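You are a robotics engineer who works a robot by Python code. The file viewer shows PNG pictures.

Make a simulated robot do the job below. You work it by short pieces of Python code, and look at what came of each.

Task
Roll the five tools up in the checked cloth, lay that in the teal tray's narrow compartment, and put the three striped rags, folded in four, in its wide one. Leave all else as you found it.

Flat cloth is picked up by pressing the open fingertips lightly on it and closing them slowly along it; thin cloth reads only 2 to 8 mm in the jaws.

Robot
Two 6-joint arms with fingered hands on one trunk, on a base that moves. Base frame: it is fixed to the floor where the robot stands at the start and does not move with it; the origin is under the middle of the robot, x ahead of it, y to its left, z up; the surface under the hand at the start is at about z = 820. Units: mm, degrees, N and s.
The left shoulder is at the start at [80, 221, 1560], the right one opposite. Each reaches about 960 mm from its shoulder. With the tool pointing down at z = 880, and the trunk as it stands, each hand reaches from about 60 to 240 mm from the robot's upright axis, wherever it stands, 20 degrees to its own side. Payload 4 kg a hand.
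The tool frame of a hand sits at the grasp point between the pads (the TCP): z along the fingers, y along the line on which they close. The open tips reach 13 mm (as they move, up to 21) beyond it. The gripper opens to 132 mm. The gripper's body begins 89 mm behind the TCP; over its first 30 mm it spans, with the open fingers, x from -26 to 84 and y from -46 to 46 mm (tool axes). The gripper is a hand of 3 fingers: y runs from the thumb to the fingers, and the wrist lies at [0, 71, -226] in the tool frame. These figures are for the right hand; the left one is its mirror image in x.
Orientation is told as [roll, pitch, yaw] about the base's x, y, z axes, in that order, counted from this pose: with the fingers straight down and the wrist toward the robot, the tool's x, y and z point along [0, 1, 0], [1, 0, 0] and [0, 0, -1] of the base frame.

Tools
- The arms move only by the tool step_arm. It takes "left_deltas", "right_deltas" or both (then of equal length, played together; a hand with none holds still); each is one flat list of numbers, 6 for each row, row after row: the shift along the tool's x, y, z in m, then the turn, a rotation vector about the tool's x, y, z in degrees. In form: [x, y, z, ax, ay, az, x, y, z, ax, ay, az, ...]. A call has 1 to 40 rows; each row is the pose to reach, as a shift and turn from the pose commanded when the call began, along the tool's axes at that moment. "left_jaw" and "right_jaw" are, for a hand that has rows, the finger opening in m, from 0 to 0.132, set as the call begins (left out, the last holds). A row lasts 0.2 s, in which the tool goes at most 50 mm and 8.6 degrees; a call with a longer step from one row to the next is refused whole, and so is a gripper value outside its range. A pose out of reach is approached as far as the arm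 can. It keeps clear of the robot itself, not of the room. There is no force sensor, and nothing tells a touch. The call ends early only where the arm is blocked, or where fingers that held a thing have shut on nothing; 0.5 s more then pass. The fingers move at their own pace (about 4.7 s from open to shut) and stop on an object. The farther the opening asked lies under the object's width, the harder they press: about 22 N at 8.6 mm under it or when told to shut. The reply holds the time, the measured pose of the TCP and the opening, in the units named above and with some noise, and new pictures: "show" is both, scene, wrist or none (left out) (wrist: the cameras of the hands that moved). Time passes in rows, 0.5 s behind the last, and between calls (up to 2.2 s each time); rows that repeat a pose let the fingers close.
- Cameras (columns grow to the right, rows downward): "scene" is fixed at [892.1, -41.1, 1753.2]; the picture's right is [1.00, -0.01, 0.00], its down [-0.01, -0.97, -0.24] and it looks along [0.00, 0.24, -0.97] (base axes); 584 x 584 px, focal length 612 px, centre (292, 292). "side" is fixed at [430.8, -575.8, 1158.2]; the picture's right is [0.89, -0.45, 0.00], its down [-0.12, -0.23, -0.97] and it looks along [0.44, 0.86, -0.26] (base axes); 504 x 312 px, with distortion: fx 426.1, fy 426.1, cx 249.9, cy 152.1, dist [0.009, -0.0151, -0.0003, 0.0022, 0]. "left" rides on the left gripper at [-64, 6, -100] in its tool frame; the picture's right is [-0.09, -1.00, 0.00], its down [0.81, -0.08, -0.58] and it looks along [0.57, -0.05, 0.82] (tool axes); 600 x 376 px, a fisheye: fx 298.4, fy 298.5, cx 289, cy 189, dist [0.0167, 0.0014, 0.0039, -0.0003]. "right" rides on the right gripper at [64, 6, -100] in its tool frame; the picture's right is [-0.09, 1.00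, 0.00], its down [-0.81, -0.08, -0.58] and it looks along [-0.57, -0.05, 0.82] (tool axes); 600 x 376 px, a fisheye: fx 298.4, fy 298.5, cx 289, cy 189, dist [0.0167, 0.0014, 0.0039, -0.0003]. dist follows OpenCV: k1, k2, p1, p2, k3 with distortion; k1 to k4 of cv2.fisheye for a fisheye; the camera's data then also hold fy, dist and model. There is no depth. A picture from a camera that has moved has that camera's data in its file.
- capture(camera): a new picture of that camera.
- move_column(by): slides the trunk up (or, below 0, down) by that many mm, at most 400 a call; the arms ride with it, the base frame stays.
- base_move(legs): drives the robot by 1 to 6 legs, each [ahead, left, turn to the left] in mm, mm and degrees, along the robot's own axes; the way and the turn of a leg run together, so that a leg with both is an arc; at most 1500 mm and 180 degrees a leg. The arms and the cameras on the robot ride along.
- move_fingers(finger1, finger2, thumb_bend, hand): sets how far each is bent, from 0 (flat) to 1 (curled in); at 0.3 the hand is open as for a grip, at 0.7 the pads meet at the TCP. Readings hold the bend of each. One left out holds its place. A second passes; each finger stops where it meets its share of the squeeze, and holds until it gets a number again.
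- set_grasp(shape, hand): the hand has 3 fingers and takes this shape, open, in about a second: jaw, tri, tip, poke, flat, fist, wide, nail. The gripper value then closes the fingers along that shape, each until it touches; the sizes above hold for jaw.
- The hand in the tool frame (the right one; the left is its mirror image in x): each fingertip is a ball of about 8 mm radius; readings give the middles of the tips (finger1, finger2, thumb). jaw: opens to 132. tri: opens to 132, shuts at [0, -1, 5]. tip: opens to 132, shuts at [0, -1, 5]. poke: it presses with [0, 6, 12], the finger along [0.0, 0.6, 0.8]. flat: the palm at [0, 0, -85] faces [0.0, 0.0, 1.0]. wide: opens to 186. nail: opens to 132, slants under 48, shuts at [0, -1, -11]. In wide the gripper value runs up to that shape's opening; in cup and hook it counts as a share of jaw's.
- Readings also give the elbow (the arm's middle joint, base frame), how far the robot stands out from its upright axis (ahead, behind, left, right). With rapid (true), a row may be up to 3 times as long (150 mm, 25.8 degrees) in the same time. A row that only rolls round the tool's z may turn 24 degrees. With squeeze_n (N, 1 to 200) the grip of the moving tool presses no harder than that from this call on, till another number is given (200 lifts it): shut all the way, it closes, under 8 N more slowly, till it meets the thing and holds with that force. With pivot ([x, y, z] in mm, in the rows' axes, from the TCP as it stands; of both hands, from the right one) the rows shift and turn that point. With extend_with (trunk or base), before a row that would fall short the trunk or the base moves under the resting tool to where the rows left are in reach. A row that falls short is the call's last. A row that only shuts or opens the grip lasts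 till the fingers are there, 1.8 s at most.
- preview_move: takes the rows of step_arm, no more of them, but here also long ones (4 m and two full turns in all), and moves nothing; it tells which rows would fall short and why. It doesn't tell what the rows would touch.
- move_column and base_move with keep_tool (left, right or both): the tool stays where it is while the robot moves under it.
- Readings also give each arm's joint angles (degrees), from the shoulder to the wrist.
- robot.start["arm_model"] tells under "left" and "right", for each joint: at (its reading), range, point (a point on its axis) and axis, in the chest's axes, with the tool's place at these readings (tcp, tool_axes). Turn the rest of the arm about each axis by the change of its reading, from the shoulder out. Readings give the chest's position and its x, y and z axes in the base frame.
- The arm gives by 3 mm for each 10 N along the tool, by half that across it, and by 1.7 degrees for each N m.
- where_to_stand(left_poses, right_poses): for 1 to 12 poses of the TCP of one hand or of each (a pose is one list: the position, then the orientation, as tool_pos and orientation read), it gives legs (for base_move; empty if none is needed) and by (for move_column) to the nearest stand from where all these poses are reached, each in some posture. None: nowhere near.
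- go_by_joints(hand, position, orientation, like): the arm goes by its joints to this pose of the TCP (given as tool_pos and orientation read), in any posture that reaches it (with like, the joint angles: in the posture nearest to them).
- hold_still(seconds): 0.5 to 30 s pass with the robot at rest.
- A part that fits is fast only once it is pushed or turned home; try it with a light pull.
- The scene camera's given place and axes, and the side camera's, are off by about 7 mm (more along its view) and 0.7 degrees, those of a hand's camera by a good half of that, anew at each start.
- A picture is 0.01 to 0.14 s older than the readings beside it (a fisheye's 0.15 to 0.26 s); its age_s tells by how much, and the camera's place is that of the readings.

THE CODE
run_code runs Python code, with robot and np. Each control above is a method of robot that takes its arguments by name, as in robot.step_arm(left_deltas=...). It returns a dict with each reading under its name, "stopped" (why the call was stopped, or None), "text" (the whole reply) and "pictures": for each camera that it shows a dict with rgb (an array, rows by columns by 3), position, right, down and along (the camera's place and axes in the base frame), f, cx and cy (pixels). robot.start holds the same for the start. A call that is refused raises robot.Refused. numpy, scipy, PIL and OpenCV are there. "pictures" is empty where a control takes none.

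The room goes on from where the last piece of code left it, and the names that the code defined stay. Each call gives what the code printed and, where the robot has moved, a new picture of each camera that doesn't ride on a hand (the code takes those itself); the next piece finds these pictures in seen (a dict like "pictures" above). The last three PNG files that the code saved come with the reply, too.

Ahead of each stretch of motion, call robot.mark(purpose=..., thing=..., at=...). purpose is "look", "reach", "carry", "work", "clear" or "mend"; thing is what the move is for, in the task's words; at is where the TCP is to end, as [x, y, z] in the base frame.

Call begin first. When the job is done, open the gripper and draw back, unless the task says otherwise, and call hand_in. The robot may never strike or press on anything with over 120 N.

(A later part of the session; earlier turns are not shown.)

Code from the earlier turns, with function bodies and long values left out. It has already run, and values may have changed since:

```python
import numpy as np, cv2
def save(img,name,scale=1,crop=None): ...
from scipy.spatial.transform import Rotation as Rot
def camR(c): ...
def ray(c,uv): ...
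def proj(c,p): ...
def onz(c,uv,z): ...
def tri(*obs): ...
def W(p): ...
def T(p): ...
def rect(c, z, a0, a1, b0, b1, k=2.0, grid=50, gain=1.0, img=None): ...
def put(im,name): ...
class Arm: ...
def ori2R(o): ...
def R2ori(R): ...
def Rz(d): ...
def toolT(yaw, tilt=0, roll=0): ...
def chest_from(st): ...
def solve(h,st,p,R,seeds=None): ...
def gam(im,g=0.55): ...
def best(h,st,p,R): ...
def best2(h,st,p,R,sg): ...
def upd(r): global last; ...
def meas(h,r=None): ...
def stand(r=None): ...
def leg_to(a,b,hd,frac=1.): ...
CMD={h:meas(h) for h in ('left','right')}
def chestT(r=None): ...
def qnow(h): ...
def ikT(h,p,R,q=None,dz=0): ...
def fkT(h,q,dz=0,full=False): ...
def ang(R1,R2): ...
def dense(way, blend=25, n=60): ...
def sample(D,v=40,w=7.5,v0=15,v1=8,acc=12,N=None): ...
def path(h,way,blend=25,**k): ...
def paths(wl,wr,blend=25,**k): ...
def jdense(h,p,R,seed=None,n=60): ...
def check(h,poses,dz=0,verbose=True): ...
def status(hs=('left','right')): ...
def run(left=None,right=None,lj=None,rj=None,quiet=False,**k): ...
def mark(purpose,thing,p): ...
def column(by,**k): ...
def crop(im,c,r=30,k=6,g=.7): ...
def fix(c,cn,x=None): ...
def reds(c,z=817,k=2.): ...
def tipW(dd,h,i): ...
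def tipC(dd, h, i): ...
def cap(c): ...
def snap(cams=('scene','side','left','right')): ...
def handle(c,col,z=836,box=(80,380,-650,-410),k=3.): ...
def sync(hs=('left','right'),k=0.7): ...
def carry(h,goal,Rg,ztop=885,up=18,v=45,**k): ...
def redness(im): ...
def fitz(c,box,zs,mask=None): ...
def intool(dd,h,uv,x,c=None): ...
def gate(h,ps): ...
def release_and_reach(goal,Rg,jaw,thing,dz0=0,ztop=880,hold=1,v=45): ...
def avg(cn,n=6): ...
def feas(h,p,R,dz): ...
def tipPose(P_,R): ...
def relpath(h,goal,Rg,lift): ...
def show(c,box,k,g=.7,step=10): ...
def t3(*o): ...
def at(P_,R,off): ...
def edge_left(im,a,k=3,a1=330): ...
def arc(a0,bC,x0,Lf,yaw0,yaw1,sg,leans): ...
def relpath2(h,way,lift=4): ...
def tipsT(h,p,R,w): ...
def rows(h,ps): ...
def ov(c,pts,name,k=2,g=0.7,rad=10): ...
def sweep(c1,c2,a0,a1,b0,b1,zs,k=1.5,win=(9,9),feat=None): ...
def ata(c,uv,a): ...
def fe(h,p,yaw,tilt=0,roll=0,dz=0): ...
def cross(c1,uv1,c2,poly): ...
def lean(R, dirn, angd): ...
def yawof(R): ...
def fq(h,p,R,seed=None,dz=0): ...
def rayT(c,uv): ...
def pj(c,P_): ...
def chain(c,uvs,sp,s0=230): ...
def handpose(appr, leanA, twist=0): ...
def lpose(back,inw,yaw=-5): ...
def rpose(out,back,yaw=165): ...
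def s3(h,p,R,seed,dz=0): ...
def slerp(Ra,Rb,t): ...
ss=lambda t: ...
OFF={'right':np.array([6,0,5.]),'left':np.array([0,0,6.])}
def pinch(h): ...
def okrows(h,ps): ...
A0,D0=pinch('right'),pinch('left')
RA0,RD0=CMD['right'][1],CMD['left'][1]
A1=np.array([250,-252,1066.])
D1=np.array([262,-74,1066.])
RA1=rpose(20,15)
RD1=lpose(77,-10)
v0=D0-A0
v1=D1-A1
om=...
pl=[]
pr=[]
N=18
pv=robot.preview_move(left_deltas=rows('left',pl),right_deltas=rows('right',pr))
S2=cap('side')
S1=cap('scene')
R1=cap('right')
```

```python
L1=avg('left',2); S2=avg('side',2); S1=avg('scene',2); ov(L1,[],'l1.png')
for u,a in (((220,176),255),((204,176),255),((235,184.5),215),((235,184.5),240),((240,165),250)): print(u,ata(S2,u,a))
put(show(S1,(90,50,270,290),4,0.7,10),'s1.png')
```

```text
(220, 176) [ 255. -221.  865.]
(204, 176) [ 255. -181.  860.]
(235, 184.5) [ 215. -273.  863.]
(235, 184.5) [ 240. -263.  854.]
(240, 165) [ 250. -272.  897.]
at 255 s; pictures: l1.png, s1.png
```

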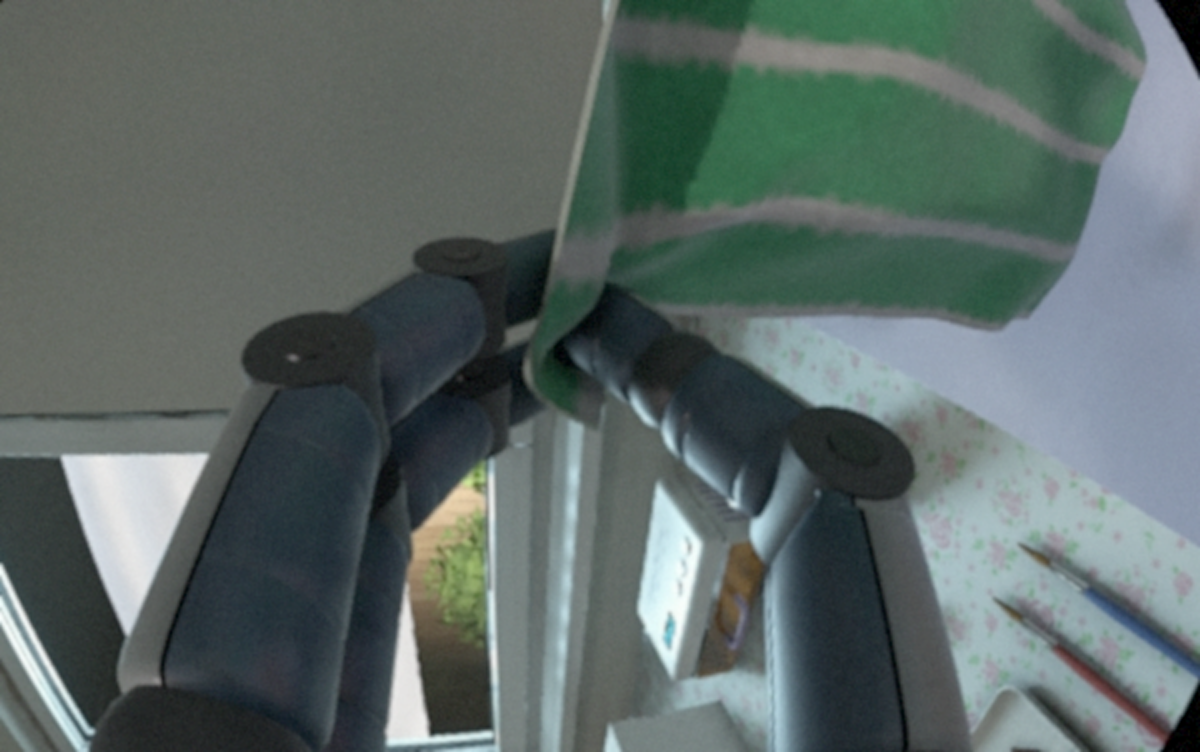

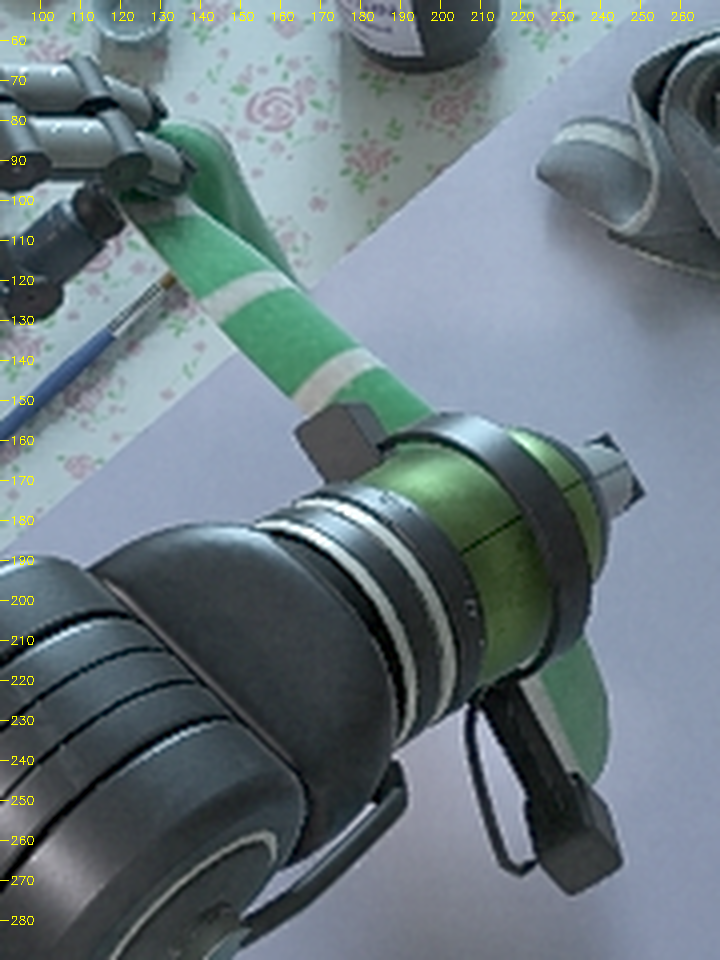

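```python
def duo(way,N,ease=True,blend=25):
    # way: list of (A,RA,D,RD) pinch points; both hands share the same parameter
    P0=[(pinch('right'),CMD['right'][1],pinch('left'),CMD['left'][1])]+list(way)
    Dr=dense([(w[0],w[1]) for w in P0],blend); Dl=dense([(w[2],w[3]) for w in P0],blend)
    ds=np.array([max(np.linalg.norm(b[0]-a[0]),np.linalg.norm(d[0]-c[0]),1e-6) for a,b,c,d in zip(Dr[:-1],Dr[1:],Dl[:-1],Dl[1:])])
    S=np.r_[0,np.cumsum(ds)]/ds.sum(); pl=[];pr=[]
    for i in range(1,N+1):
        t=i/N; s=0.6*ss(t)+0.4*t if ease else t
        k=min(np.searchsorted(S,s,side='right')-1,len(ds)-1); f=min(1,(s-S[k])/(S[k+1]-S[k]))
        pr.append(at(Dr[k][0]+(Dr[k+1][0]-Dr[k][0])*f,slerp(Dr[k][1],Dr[k+1][1],f),OFF['right']))
        pl.append(at(Dl[k][0]+(Dl[k+1][0]-Dl[k][0])*f,slerp(Dl[k][1],Dl[k+1][1],f),OFF['left']))
    print(okrows('left',pl),okrows('right',pr)); gate('left',pl); gate('right',pr)
    return pl,pr
V=lambda *x: np.array(x,float)
pl,pr=duo([(V(264,-252,1034),rpose(19,13),V(258,-74,1034),lpose(74,-10)),(V(368,-248,940),rpose(12,8),V(362,-70,940),lpose(60,-8))],14,blend=14)
mark('work','the green striped rag',pl[-1][0])
r=run(left=pl,right=pr)
S2=cap('side'); S1=cap('scene'); R1=cap('right'); L1=cap('left')
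put(np.hstack([show(S2,(130,100,280,220),5,0.7,10),show(S1,(160,100,330,250),4,0.7,10)]),'g3.png'); ov(R1,[],'r1.png'); ov(L1,[],'l1.png')
```

```text
(np.float64(16.1), np.float64(1.6)) (np.float64(16.3), np.float64(1.1))
left rows 14 min margin 13 err 0.0 q end [ -22.   15.  105.   -2. -100.   15.] elbow min 105 j6 -102..-100
right rows 14 min margin 10 err 0.0 q end [  -4.   24.   99.   -1.  -74. -162.] elbow min 99 j6 -91..-74
left pos [356.9 -68.2 942.9] err [-0.1  0.5 -0.1] ang err 0.1 w 0.0 tips [[-12.8, 5.9, 5.6], [11.7, 4.9, 6.9], [0.4, -5.6, 4.2]] q [ -22.   15.  107.   -2. -100.   16.]
right pos [ 369.3 -242.7  945.2] err [ 1.   0.5 -1. ] ang err 0.1 w 0.0 tips [[11.0, 2.9, 5.5], [-12.1, 1.0, 4.0], [-0.3, -4.1, 3.5]] q [  -4.   23.  100.   -0.  -74. -162.]
t 258.1 stopped None chest z 1326.1
wall 13
at 258 s; pictures: scene, side, g3.png, r1.png, l1.png
```

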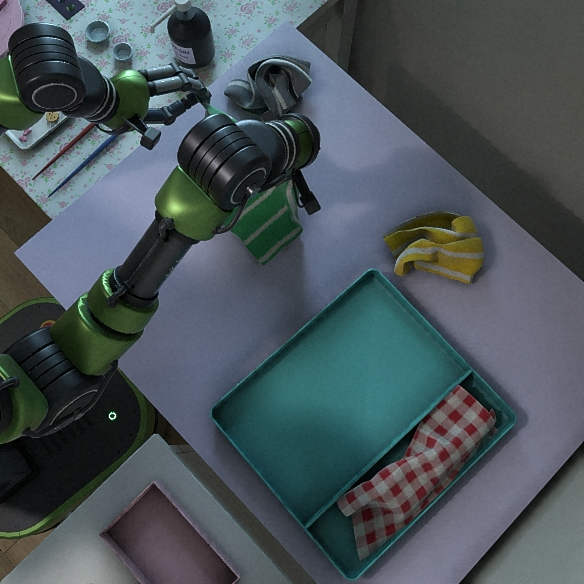

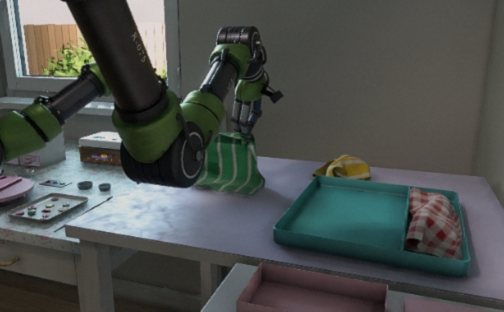

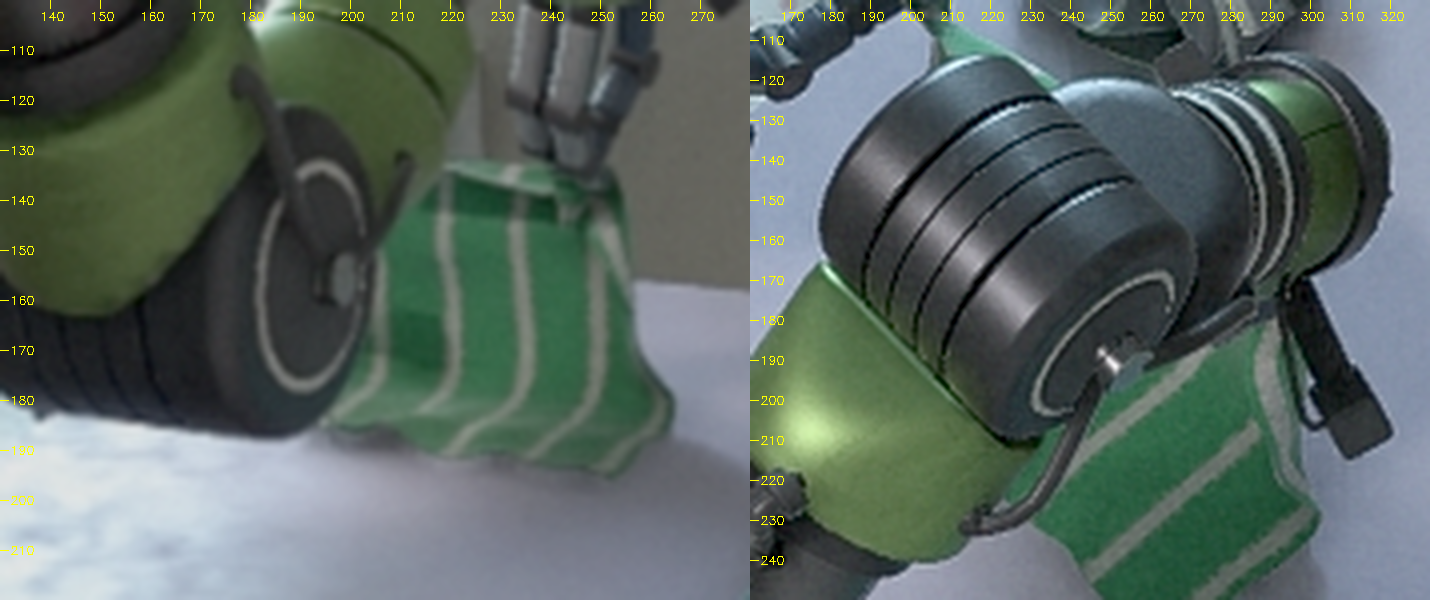

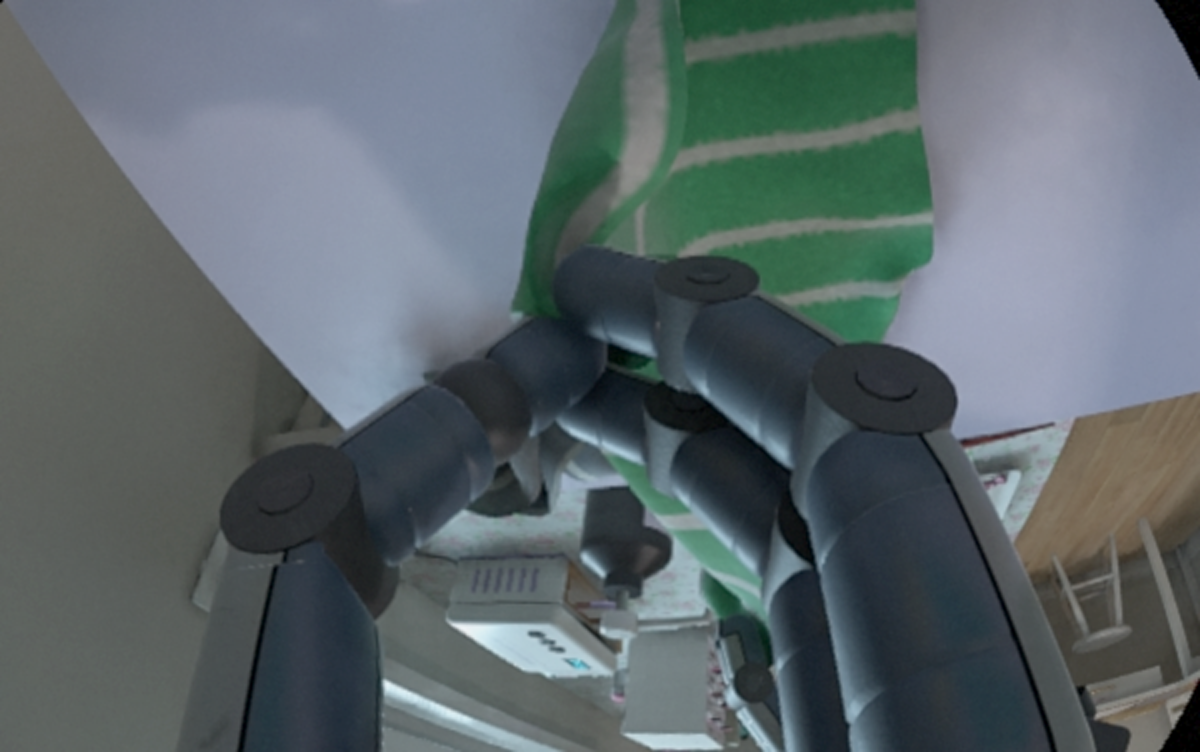

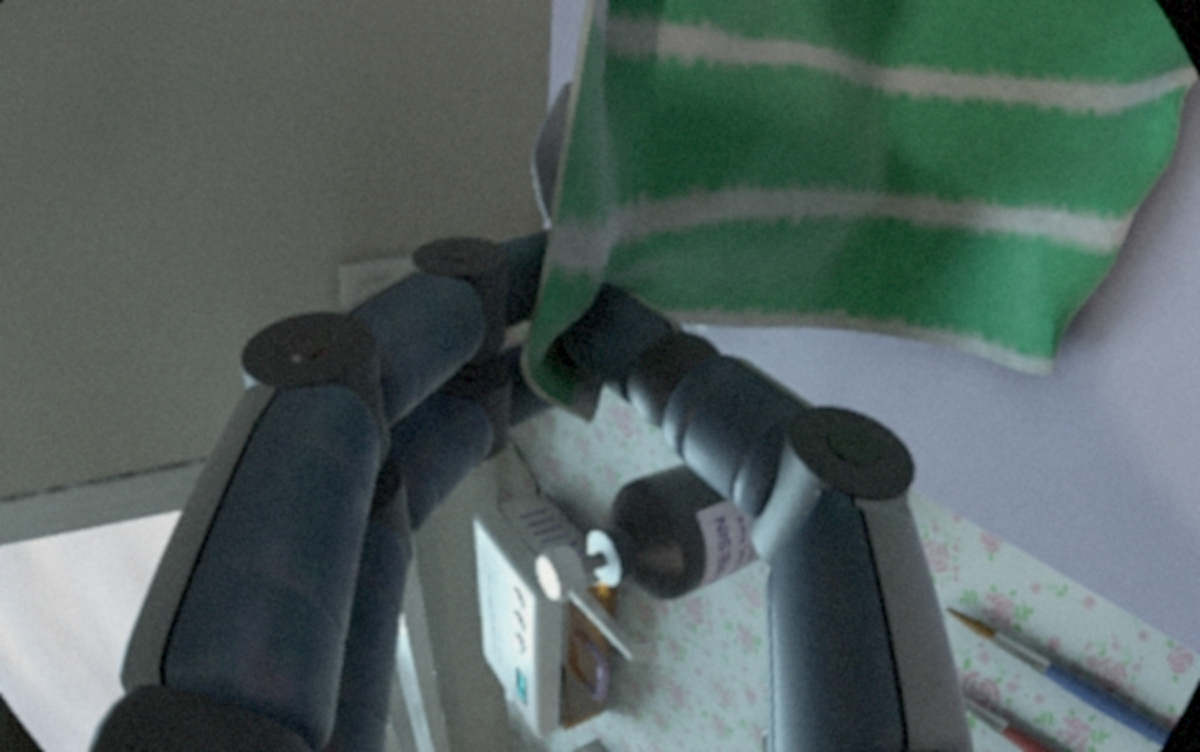

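```python
def oz(c,uv,z=822): return T(np.array(onz(c,uv,z)).reshape(-1)).round(1)
S1=avg('scene',3)
print('C',oz(L1,(525,187)),'L edge',oz(L1,(560,122)),oz(L1,(597,38),826))
print('B',oz(S1,(262.5,264.5)),oz(S1,(302,229)),oz(S2,(252,195.5)))
print([oz(R1,u) for u in ((458,10),(459,60),(466,109),(450,143))])
put(rect(S1,822,230,420,-330,-130,4,20,1.5),'s1.png')
```

```text
C [298.9 -59.7 822. ] L edge [288.3 -99.8 822. ] [ 274.4 -145.4  826. ]
B [ 263.8 -293.2  822. ] [ 348.8 -294.5  822. ] [ 268.2 -293.5  822. ]
[array([ 266. , -247.9,  822. ]), array([ 267.7, -210.7,  822. ]), array([ 262.1, -166.7,  822. ]), array([ 275.6, -133.1,  822. ])]
at 258 s; pictures: s1.png
```

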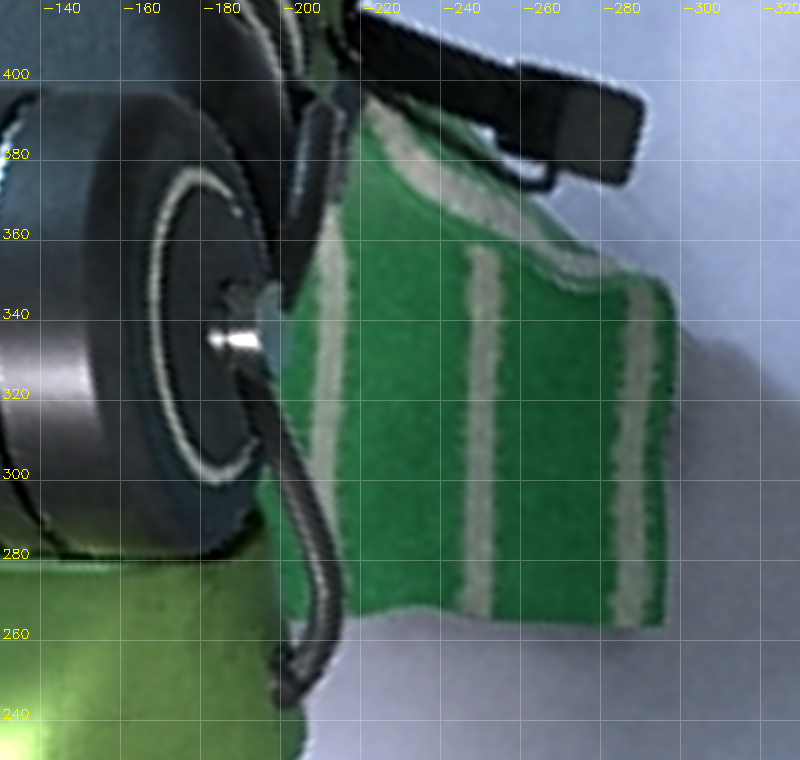

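```python
L1=avg('left',3); R1=avg('right',3)
put(np.hstack([rect(L1,823,230,420,-200,-20,4,20,1.3),rect(R1,823,230,420,-280,-80,4,20,1.3)]),'s1.png')
```

```text
at 258 s; pictures: s1.png
```

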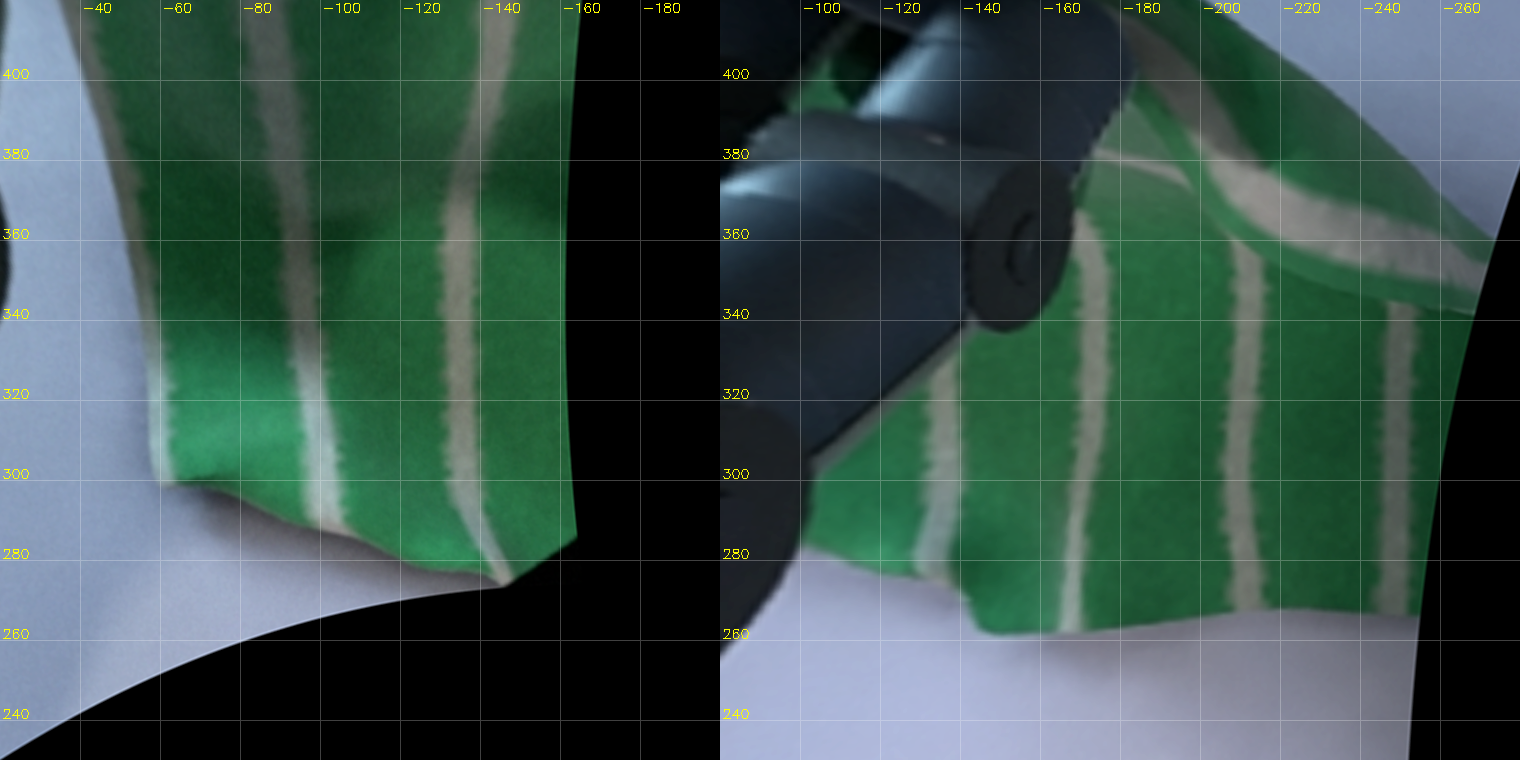

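```python
pl,pr=duo([(V(262,-250,1040),rpose(19,13),V(256,-70,1044),lpose(75,-10)),(V(222,-250,1052),rpose(20,15),V(216,-70,1058),lpose(77,-10))],12,blend=25)
mark('mend','the green striped rag',pl[-1][0])
r=run(left=pl,right=pr)
L1=cap('left'); ov(L1,[],'l0.png')
pl,pr=duo([(V(240,-250,1028),rpose(19,14),V(234,-70,1032),lpose(75,-10)),(V(290,-250,1012),rpose(17,12),V(284,-70,1016),lpose(72,-10))],8,blend=15)
r=run(left=pl,right=pr)
S2=cap('side'); L1=cap('left')
put(show(S2,(130,100,280,220),5,0.7,10),'g3.png'); ov(L1,[],'l1.png')
```

```text
(np.float64(20.4), np.float64(2.1)) (np.float64(20.1), np.float64(1.3))
left rows 12 min margin 8 err 0.0 q end [ -38.   -2.  139.  -15. -103.   21.] elbow min 108 j6 -103..-100
right rows 12 min margin 9 err 0.0 q end [   2.   11.  138.   10.  -91. -160.] elbow min 101 j6 -91..-75
left pos [ 210.6  -68.6 1059.1] err [ 0.2 -0.1 -0.2] ang err 0.2 w 0.0 tips [[-12.8, 5.9, 5.6], [11.7, 4.9, 6.9], [0.4, -5.6, 4.2]] q [ -38.   -2.  140.  -16. -103.   21.]
right pos [ 221.8 -245.7 1058. ] err [ 0.5  0.3 -0.7] ang err 0.4 w 0.0 tips [[11.0, 2.9, 5.5], [-12.1, 1.0, 4.0], [0.5, -5.0, 3.3]] q [   2.   11.  138.   10.  -92. -160.]
t 261.1 stopped None chest z 1326.1
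wall 11
(np.float64(13.3), np.float64(0.8)) (np.float64(13.4), np.float64(0.8))
left rows 8 min margin 9 err 0.0 q end [ -29.    5.  127.   -8. -100.   17.] elbow min 127 j6 -102..-100
right rows 8 min margin 10 err 0.0 q end [  -1.   17.  122.    5.  -85. -161.] elbow min 122 j6 -91..-85
left pos [ 278.2  -68.5 1017.8] err [-0.3 -0.  -0. ] ang err 0.3 w 0.0 tips [[-12.8, 5.9, 5.6], [11.7, 4.9, 6.9], [0.4, -5.6, 4.2]] q [ -30.    4.  128.   -8. -100.   17.]
right pos [ 290.7 -245.  1017.9] err [ 1.   0.7 -0.6] ang err 0.3 w 0.0 tips [[11.0, 2.9, 5.5], [-12.1, 1.0, 4.0], [0.5, -5.0, 3.3]] q [  -1.   16.  123.    5.  -85. -161.]
t 264.7 stopped None chest z 1326.1
wall 11
at 266 s; pictures: scene, side, l0.png, g3.png, l1.png
```

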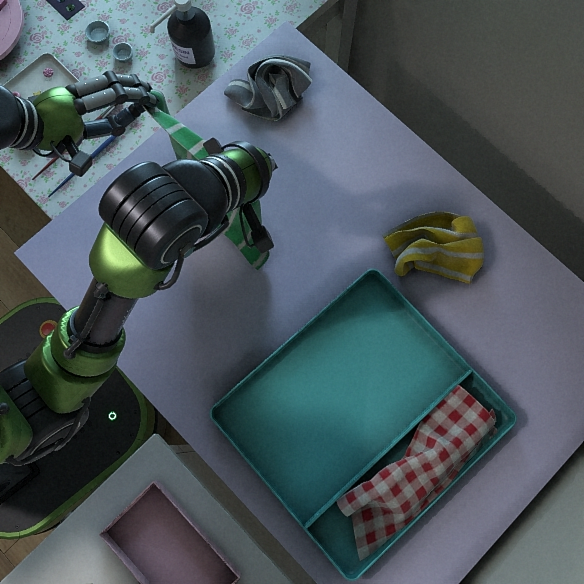

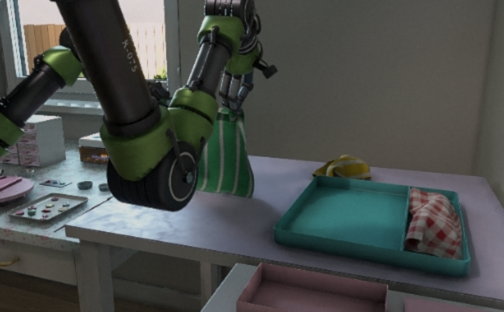

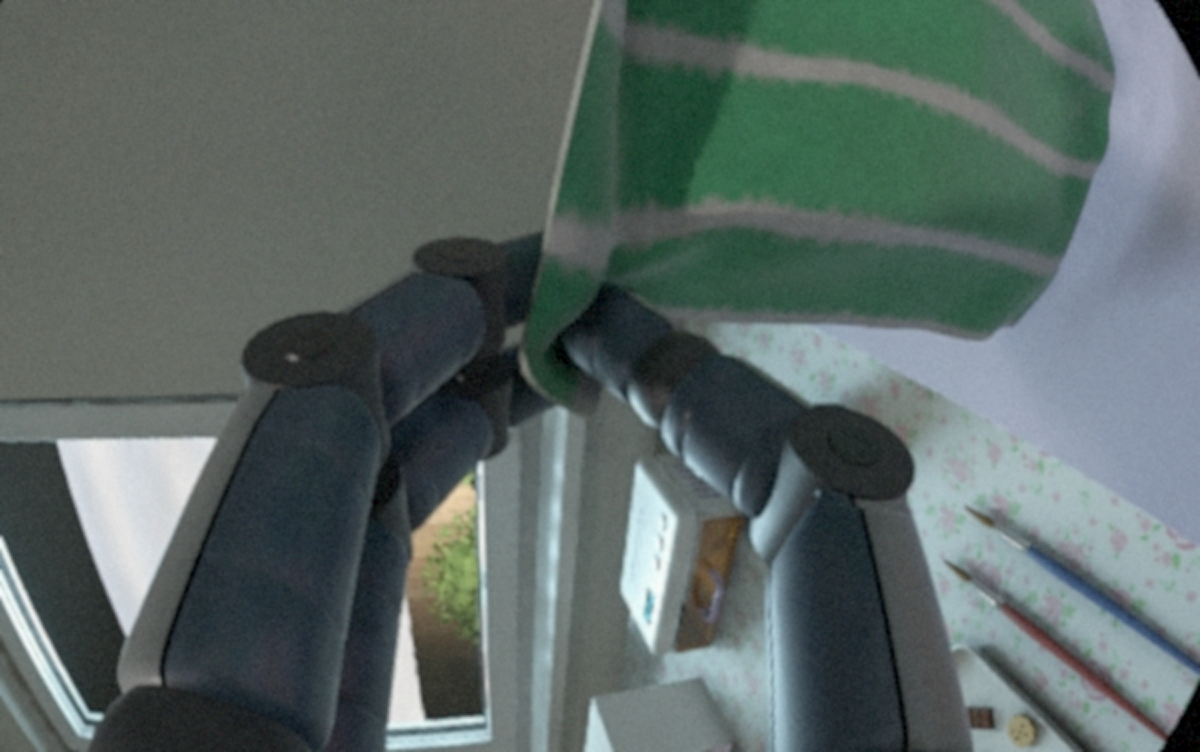

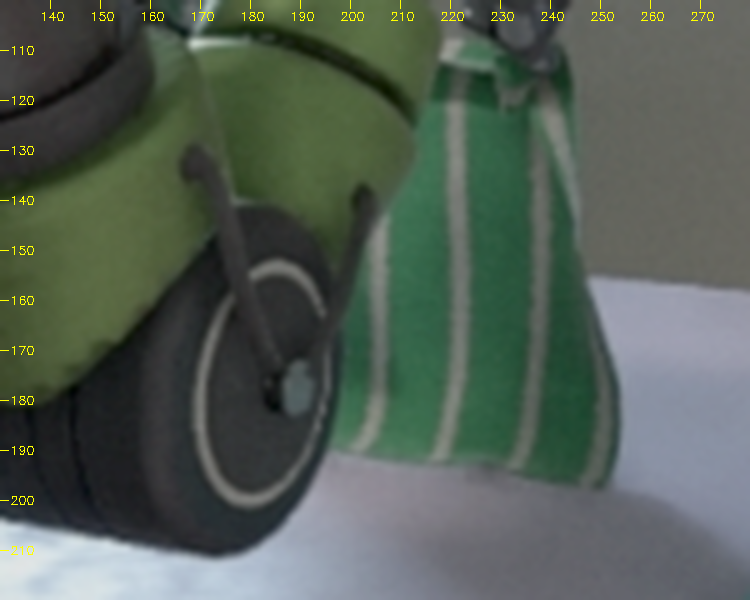

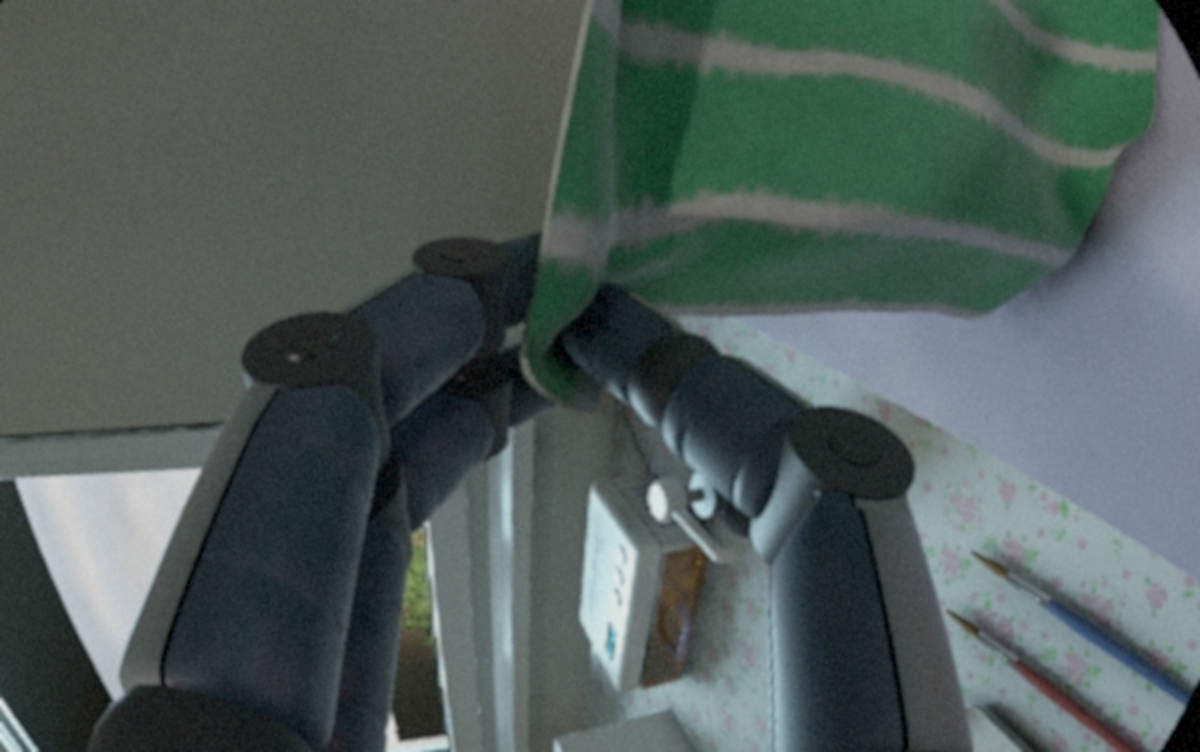

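```python
L1=avg('left',4)
put(show(L1,(400,0,600,200),5,0.6,10),'l1.png')
for uv in ((495,157),(533,132),(560,75),(578,30)):
    o,d_=rayT(L1,uv); print(uv,[tuple(int(x) for x in (o+d_*(z-o[2])/d_[2])) for z in (822,835,850,865,880)])
print(T(L1['position']))
print([oz(S2,u) for u in ((251,198),(233,194),(218,192),(202,190))])
```

```text
(495, 157) [(310, -61, 822), (303, -63, 835), (294, -66, 850), (285, -68, 865), (276, -71, 880)]
(533, 132) [(280, -90, 822), (274, -90, 835), (267, -91, 850), (260, -92, 865), (253, -93, 880)]
(560, 75) [(264, -136, 822), (259, -134, 835), (253, -132, 850), (248, -129, 865), (242, -127, 880)]
(578, 30) [(253, -170, 822), (248, -166, 835), (243, -162, 850), (238, -157, 865), (233, -153, 880)]
[ 173.5 -102.  1054.9]
[array([ 252.3, -296.6,  822. ]), array([ 263. , -249.2,  822. ]), array([ 263.9, -211.4,  822. ]), array([ 264.1, -170.3,  822. ])]
at 266 s; pictures: l1.png
```

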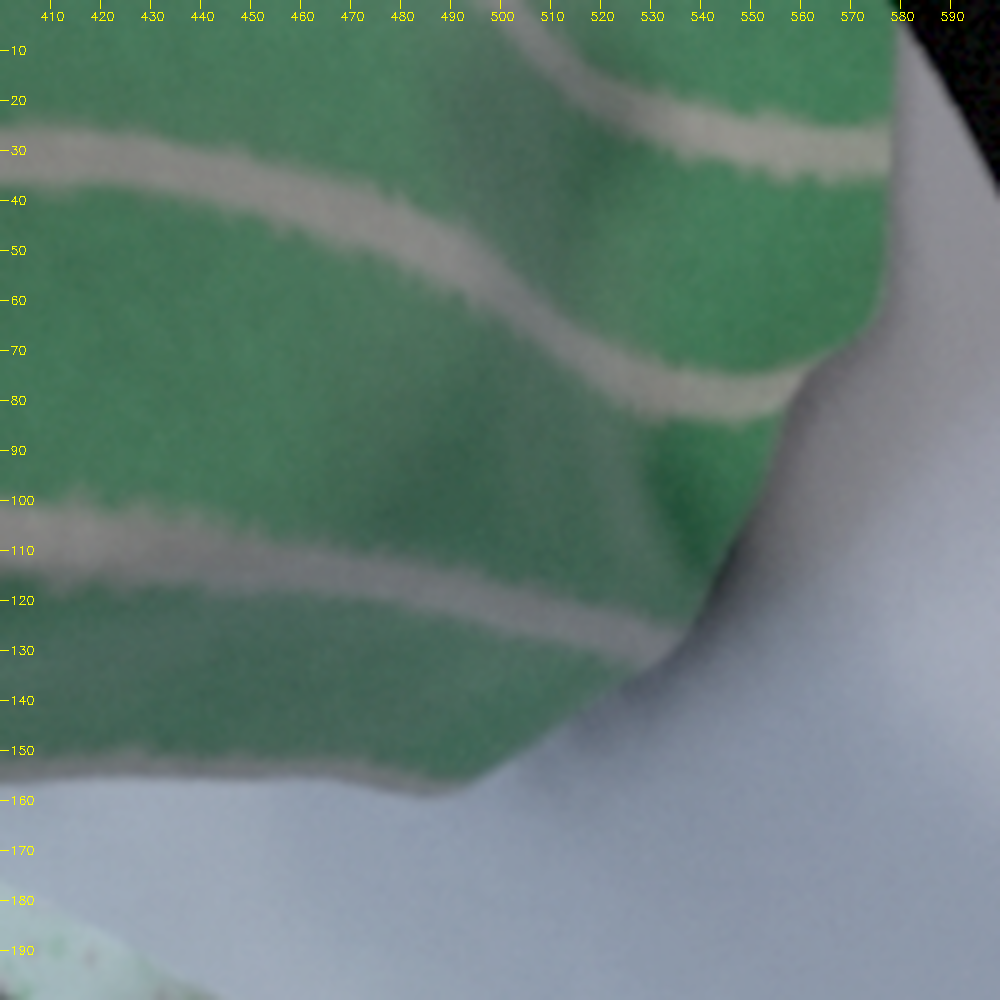

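```python
R1=avg('right',3); S1=avg('scene',4)
ov(R1,[[310,-61,822],[280,-90,822],[264,-136,822],[253,-170,822]],'r1.png')
print([pj(S1,P_).round(0) for P_ in ([310,-61,822],[280,-90,822],[264,-136,822])])
put(show(S1,(140,80,240,190),8,0.7,10),'s1.png')
```

```text
[array([185., 148.]), array([183., 171.]), array([195., 197.])]
at 266 s; pictures: r1.png, s1.png
```

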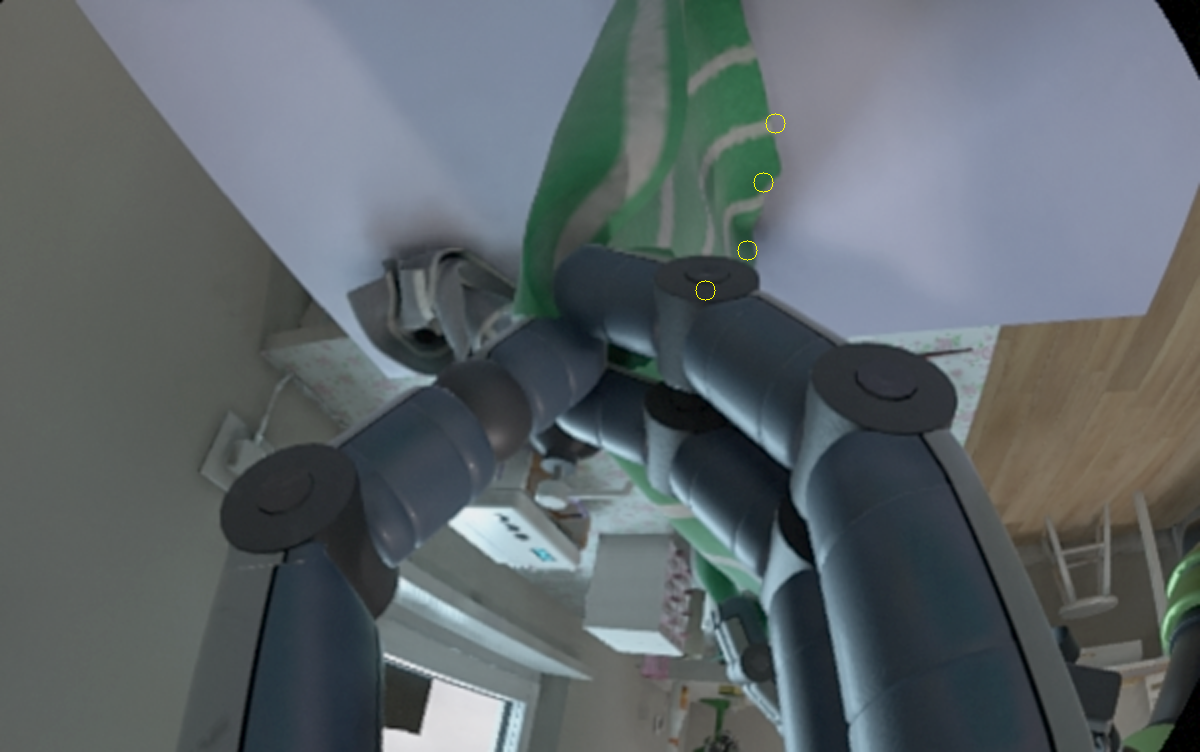

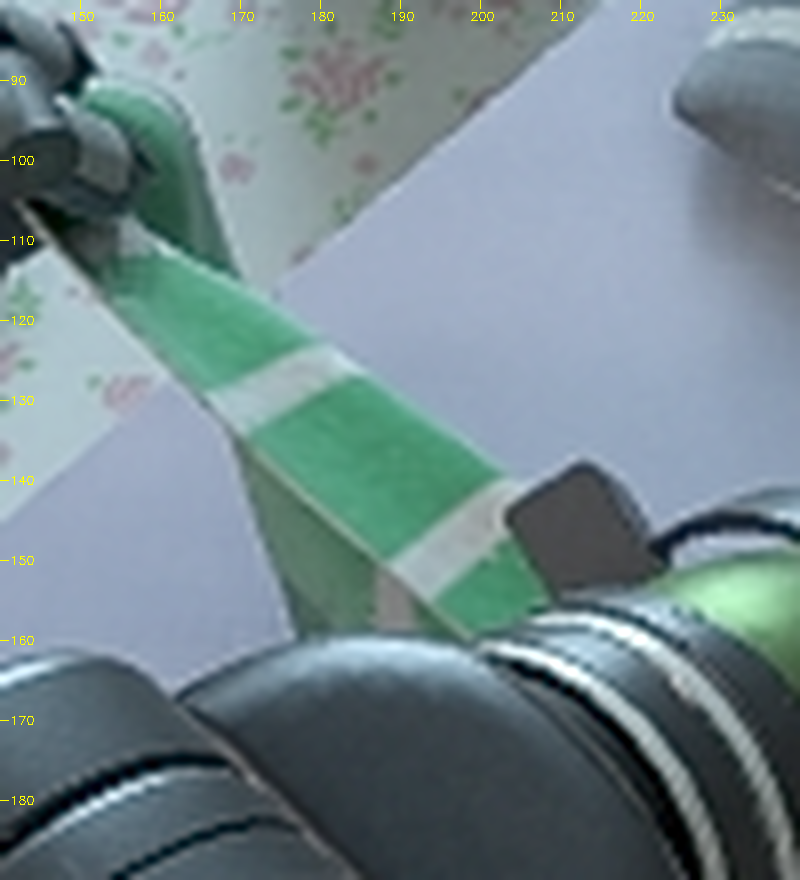

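```python
pl,pr=duo([(V(312,-246,992),rpose(17,11),V(302,-76,1046),lpose(76,-4))],6,blend=15)
mark('mend','the green striped rag',pl[-1][0])
r=run(left=pl,right=pr)
L1=cap('left'); R1=cap('right')
ov(R1,[],'r1.png'); ov(L1,[],'l1.png')
```

```text
(np.float64(7.4), np.float64(1.5)) (np.float64(6.3), np.float64(0.2))
left rows 6 min margin 15 err 0.0 q end [ -32.    9.  125.  -16. -100.   21.] elbow min 125 j6 -100..-100
right rows 6 min margin 11 err 0.0 q end [  -2.   18.  116.    5.  -81. -161.] elbow min 116 j6 -84..-81
left pos [ 296.5  -75.  1047. ] err [ 0.2  0.1 -0.4] ang err 0.2 w 0.0 tips [[-12.8, 5.9, 5.6], [11.7, 4.9, 6.9], [0.4, -5.6, 4.2]] q [ -33.    8.  126.  -16. -100.   21.]
right pos [ 312.5 -241.2  997.9] err [ 0.7  0.6 -0.7] ang err 0.2 w 0.0 tips [[11.0, 2.9, 5.5], [-12.1, 1.0, 4.0], [0.5, -5.0, 3.3]] q [  -2.   18.  117.    5.  -81. -161.]
t 267.7 stopped None chest z 1326.1
wall 8
at 268 s; pictures: scene, side, r1.png, l1.png
```

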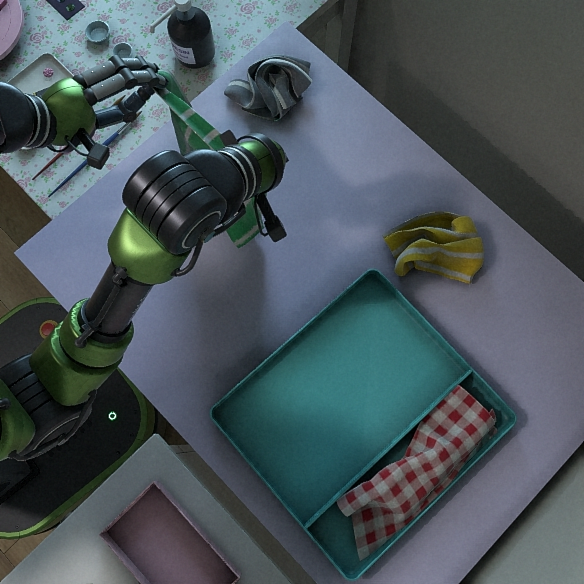

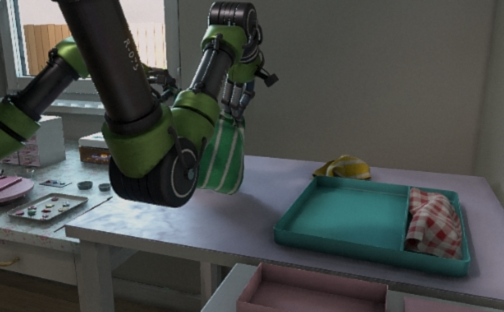

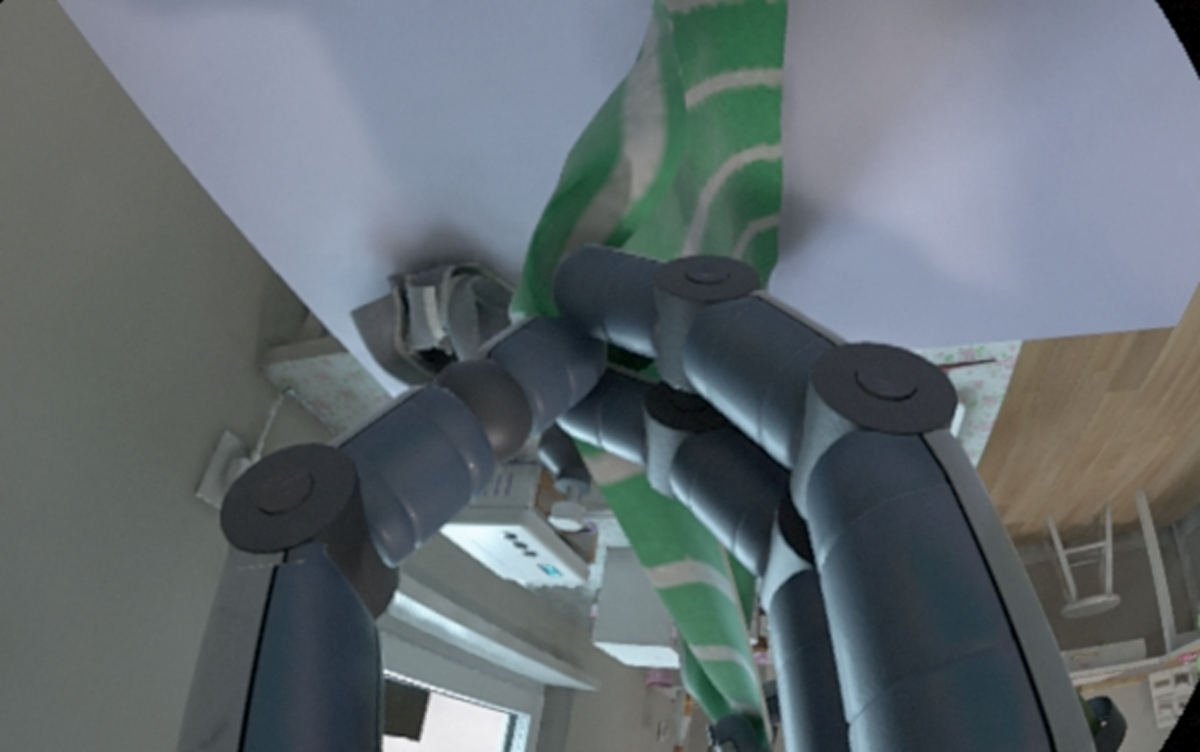

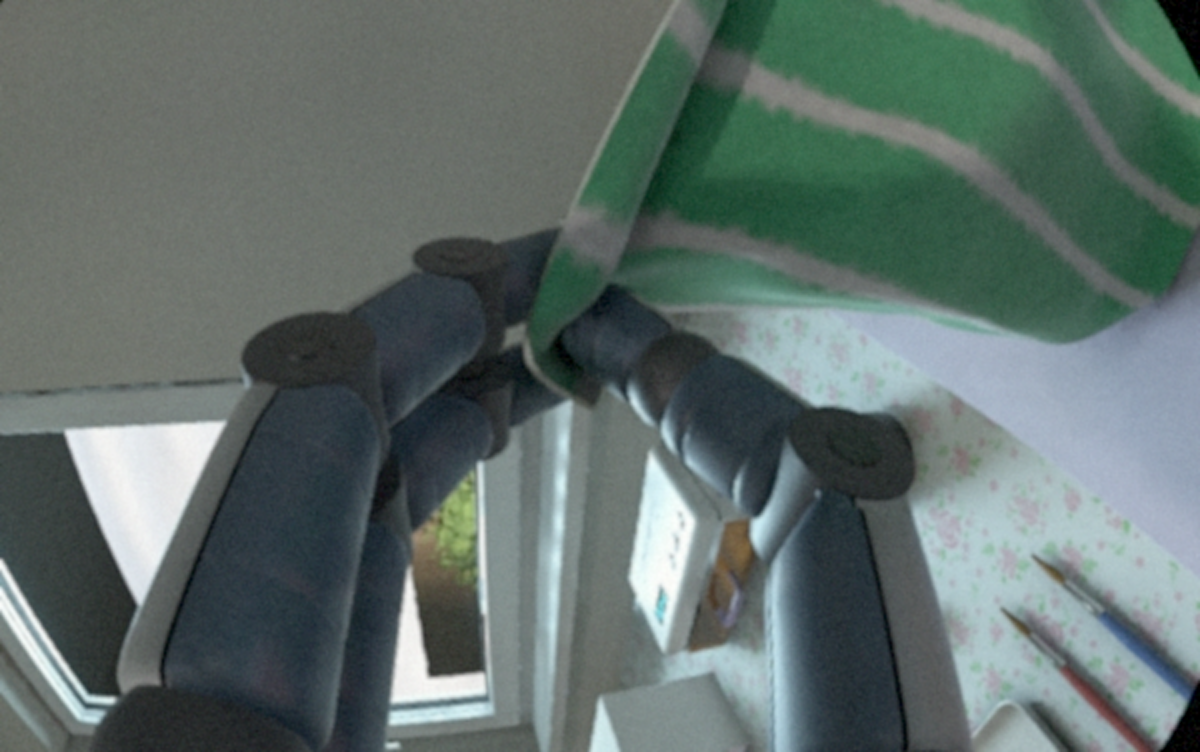

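```python
def lp2(back,az,tw=0):
    # hand points along azimuth az (deg), leaning back by 'back' from the vertical; fingers on top
    R=lean(toolT(az),az+180,back)
    return R@Rot.from_euler('z',tw,degrees=True).as_matrix()
def lp3(back,inw): return lpose(back,inw,0)
print(CMD['left'][1][:,2].round(2))
for dz in (0,90):
  for p in ((290,-72,1040),(362,-70,940),(290,-70,858)):
    print(dz,p,[(b_,i_,s3('left',p,lp3(b_,i_),[-30,10,110,-20,-100,30],dz)) for b_ in (55,70,85) for i_ in (15,30)])
print(lp3(70,30).round(2))
```

```text
[ 1.  -0.1 -0.2]
0 (290, -72, 1040) [(55, 15, '110/-24/-115/36!'), (55, 30, '99/-33/-115/45!'), (70, 15, '113/-32/-115/40'), (70, 30, '101/-40/-115/51!'), (85, 15, '113/-40/-99/47'), (85, 30, '102/-48/-107/59')]
0 (362, -70, 940) [(55, 15, '90/-19/-111/40'), (55, 30, '77/-26/-114/52'), (70, 15, '94/-27/-96/45'), (70, 30, '81/-34/-102/59'), (85, 15, '92/-37/-80/54'), (85, 30, '80/-44/-89/69')]
0 (290, -70, 858) [(55, 15, '94/-18/-104/48'), (55, 30, '80/-25/-110/60'), (70, 15, '94/-28/-90/55'), (70, 30, '82/-34/-98/69'), (85, 15, '90/-41/-76/66'), (85, 30, '78/-45/-86/80')]
90 (290, -72, 1040) [(55, 15, '103/-20/-115/43!'), (55, 30, '91/-28/-115/54!'), (70, 15, '105/-29/-103/48'), (70, 30, '93/-36/-110/60'), (85, 15, '103/-40/-87/56'), (85, 30, '92/-46/-97/70')]
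90 (362, -70, 940) [(55, 15, '80/-18/-98/44'), (55, 30, '64/-24/-101/59'), (70, 15, '82/-27/-83/52'), (70, 30, '67/-34/-90/67'), (85, 15, '78/-40/-69/63'), (85, 30, '64/-45/-78/80')]
90 (290, -70, 858) [(55, 15, '80/-18/-90/52'), (55, 30, '65/-23/-96/67'), (70, 15, '79/-29/-77/62'), (70, 30, '64/-34/-85/77'), (85, 15, '72/-45/-64/78'), (85, 30, '57/-47/-75/93')]
[[-0.5  0.3  0.8]
 [ 0.9  0.   0.5]
 [ 0.2  0.9 -0.3]]
at 268 s; pictures: none, as the robot has not moved
```

```python
print(s3('left',(250,-72,1056),lp3(64,14),[-30,10,110,-20,-100,30],120), s3('right',(220,-247,1054),rpose(24,8),[-20,10,120,-20,-90,-150],120))
mark('mend','the green striped rag',(250,-72,1056))
r=column(120,keep_tool='both'); status(); sync(k=0.7)
pl,pr=duo([(V(218,-247,1054),rpose(24,8),V(248,-71,1056),lp3(64,14))],10,blend=15)
pv=robot.preview_move(left_deltas=rows('left',pl),right_deltas=rows('right',pr)); assert 'fall short' not in pv['text'],pv['text']
r=run(left=pl,right=pr)
L1=avg('left',2); R1=cap('right')
ov(R1,[],'r1.png'); ov(L1,[],'l1.png')
```

```text
110/-26/-109/48 126/15/-75/-163
left pos [ 296.3  -74.6 1046.7] err [ 0.1  0.5 -0.7] ang err 0.3 w 0.0 tips [[-12.8, 5.9, 5.6], [11.7, 2.9, 7.4], [0.4, -5.6, 4.2]] q [-33.  -0. 114. -16. -81.  27.]
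right pos [ 312.9 -241.   997.3] err [ 1.1  0.7 -1.3] ang err 0.2 w 0.0 tips [[11.0, 2.9, 5.5], [-12.1, 1.0, 4.0], [0.5, -5.0, 3.3]] q [  -2.    9.  107.    5.  -62. -163.]
t 270.3 stopped None chest z 1443.9
(np.float64(7.1), np.float64(3.3)) (np.float64(14.7), np.float64(0.9))
left rows 10 min margin 5 err 0.0 q end [ -43.    9.  111.  -26. -110.   48.] elbow min 111 j6 -110..-82
right rows 10 min margin 9 err 0.0 q end [   4.    1.  127.   15.  -77. -162.] elbow min 107 j6 -77..-63
left pos [ 242.9  -72.6 1059.3] err [ 0.1 -0.2  0.7] ang err 0.2 w 0.0 tips [[-12.8, 5.9, 5.6], [11.7, 2.9, 7.4], [0.4, -5.6, 4.2]] q [ -44.    9.  112.  -26. -111.   48.]
right pos [ 218.3 -244.6 1060.7] err [ 0.4 -1.  -0.3] ang err 0.5 w 0.0 tips [[11.0, 2.9, 5.5], [-12.1, 1.0, 4.0], [0.5, -5.0, 3.3]] q [   4.    1.  128.   15.  -78. -163.]
t 273.2 stopped None chest z 1443.7
wall 11
at 274 s; pictures: scene, side, r1.png, l1.png
```

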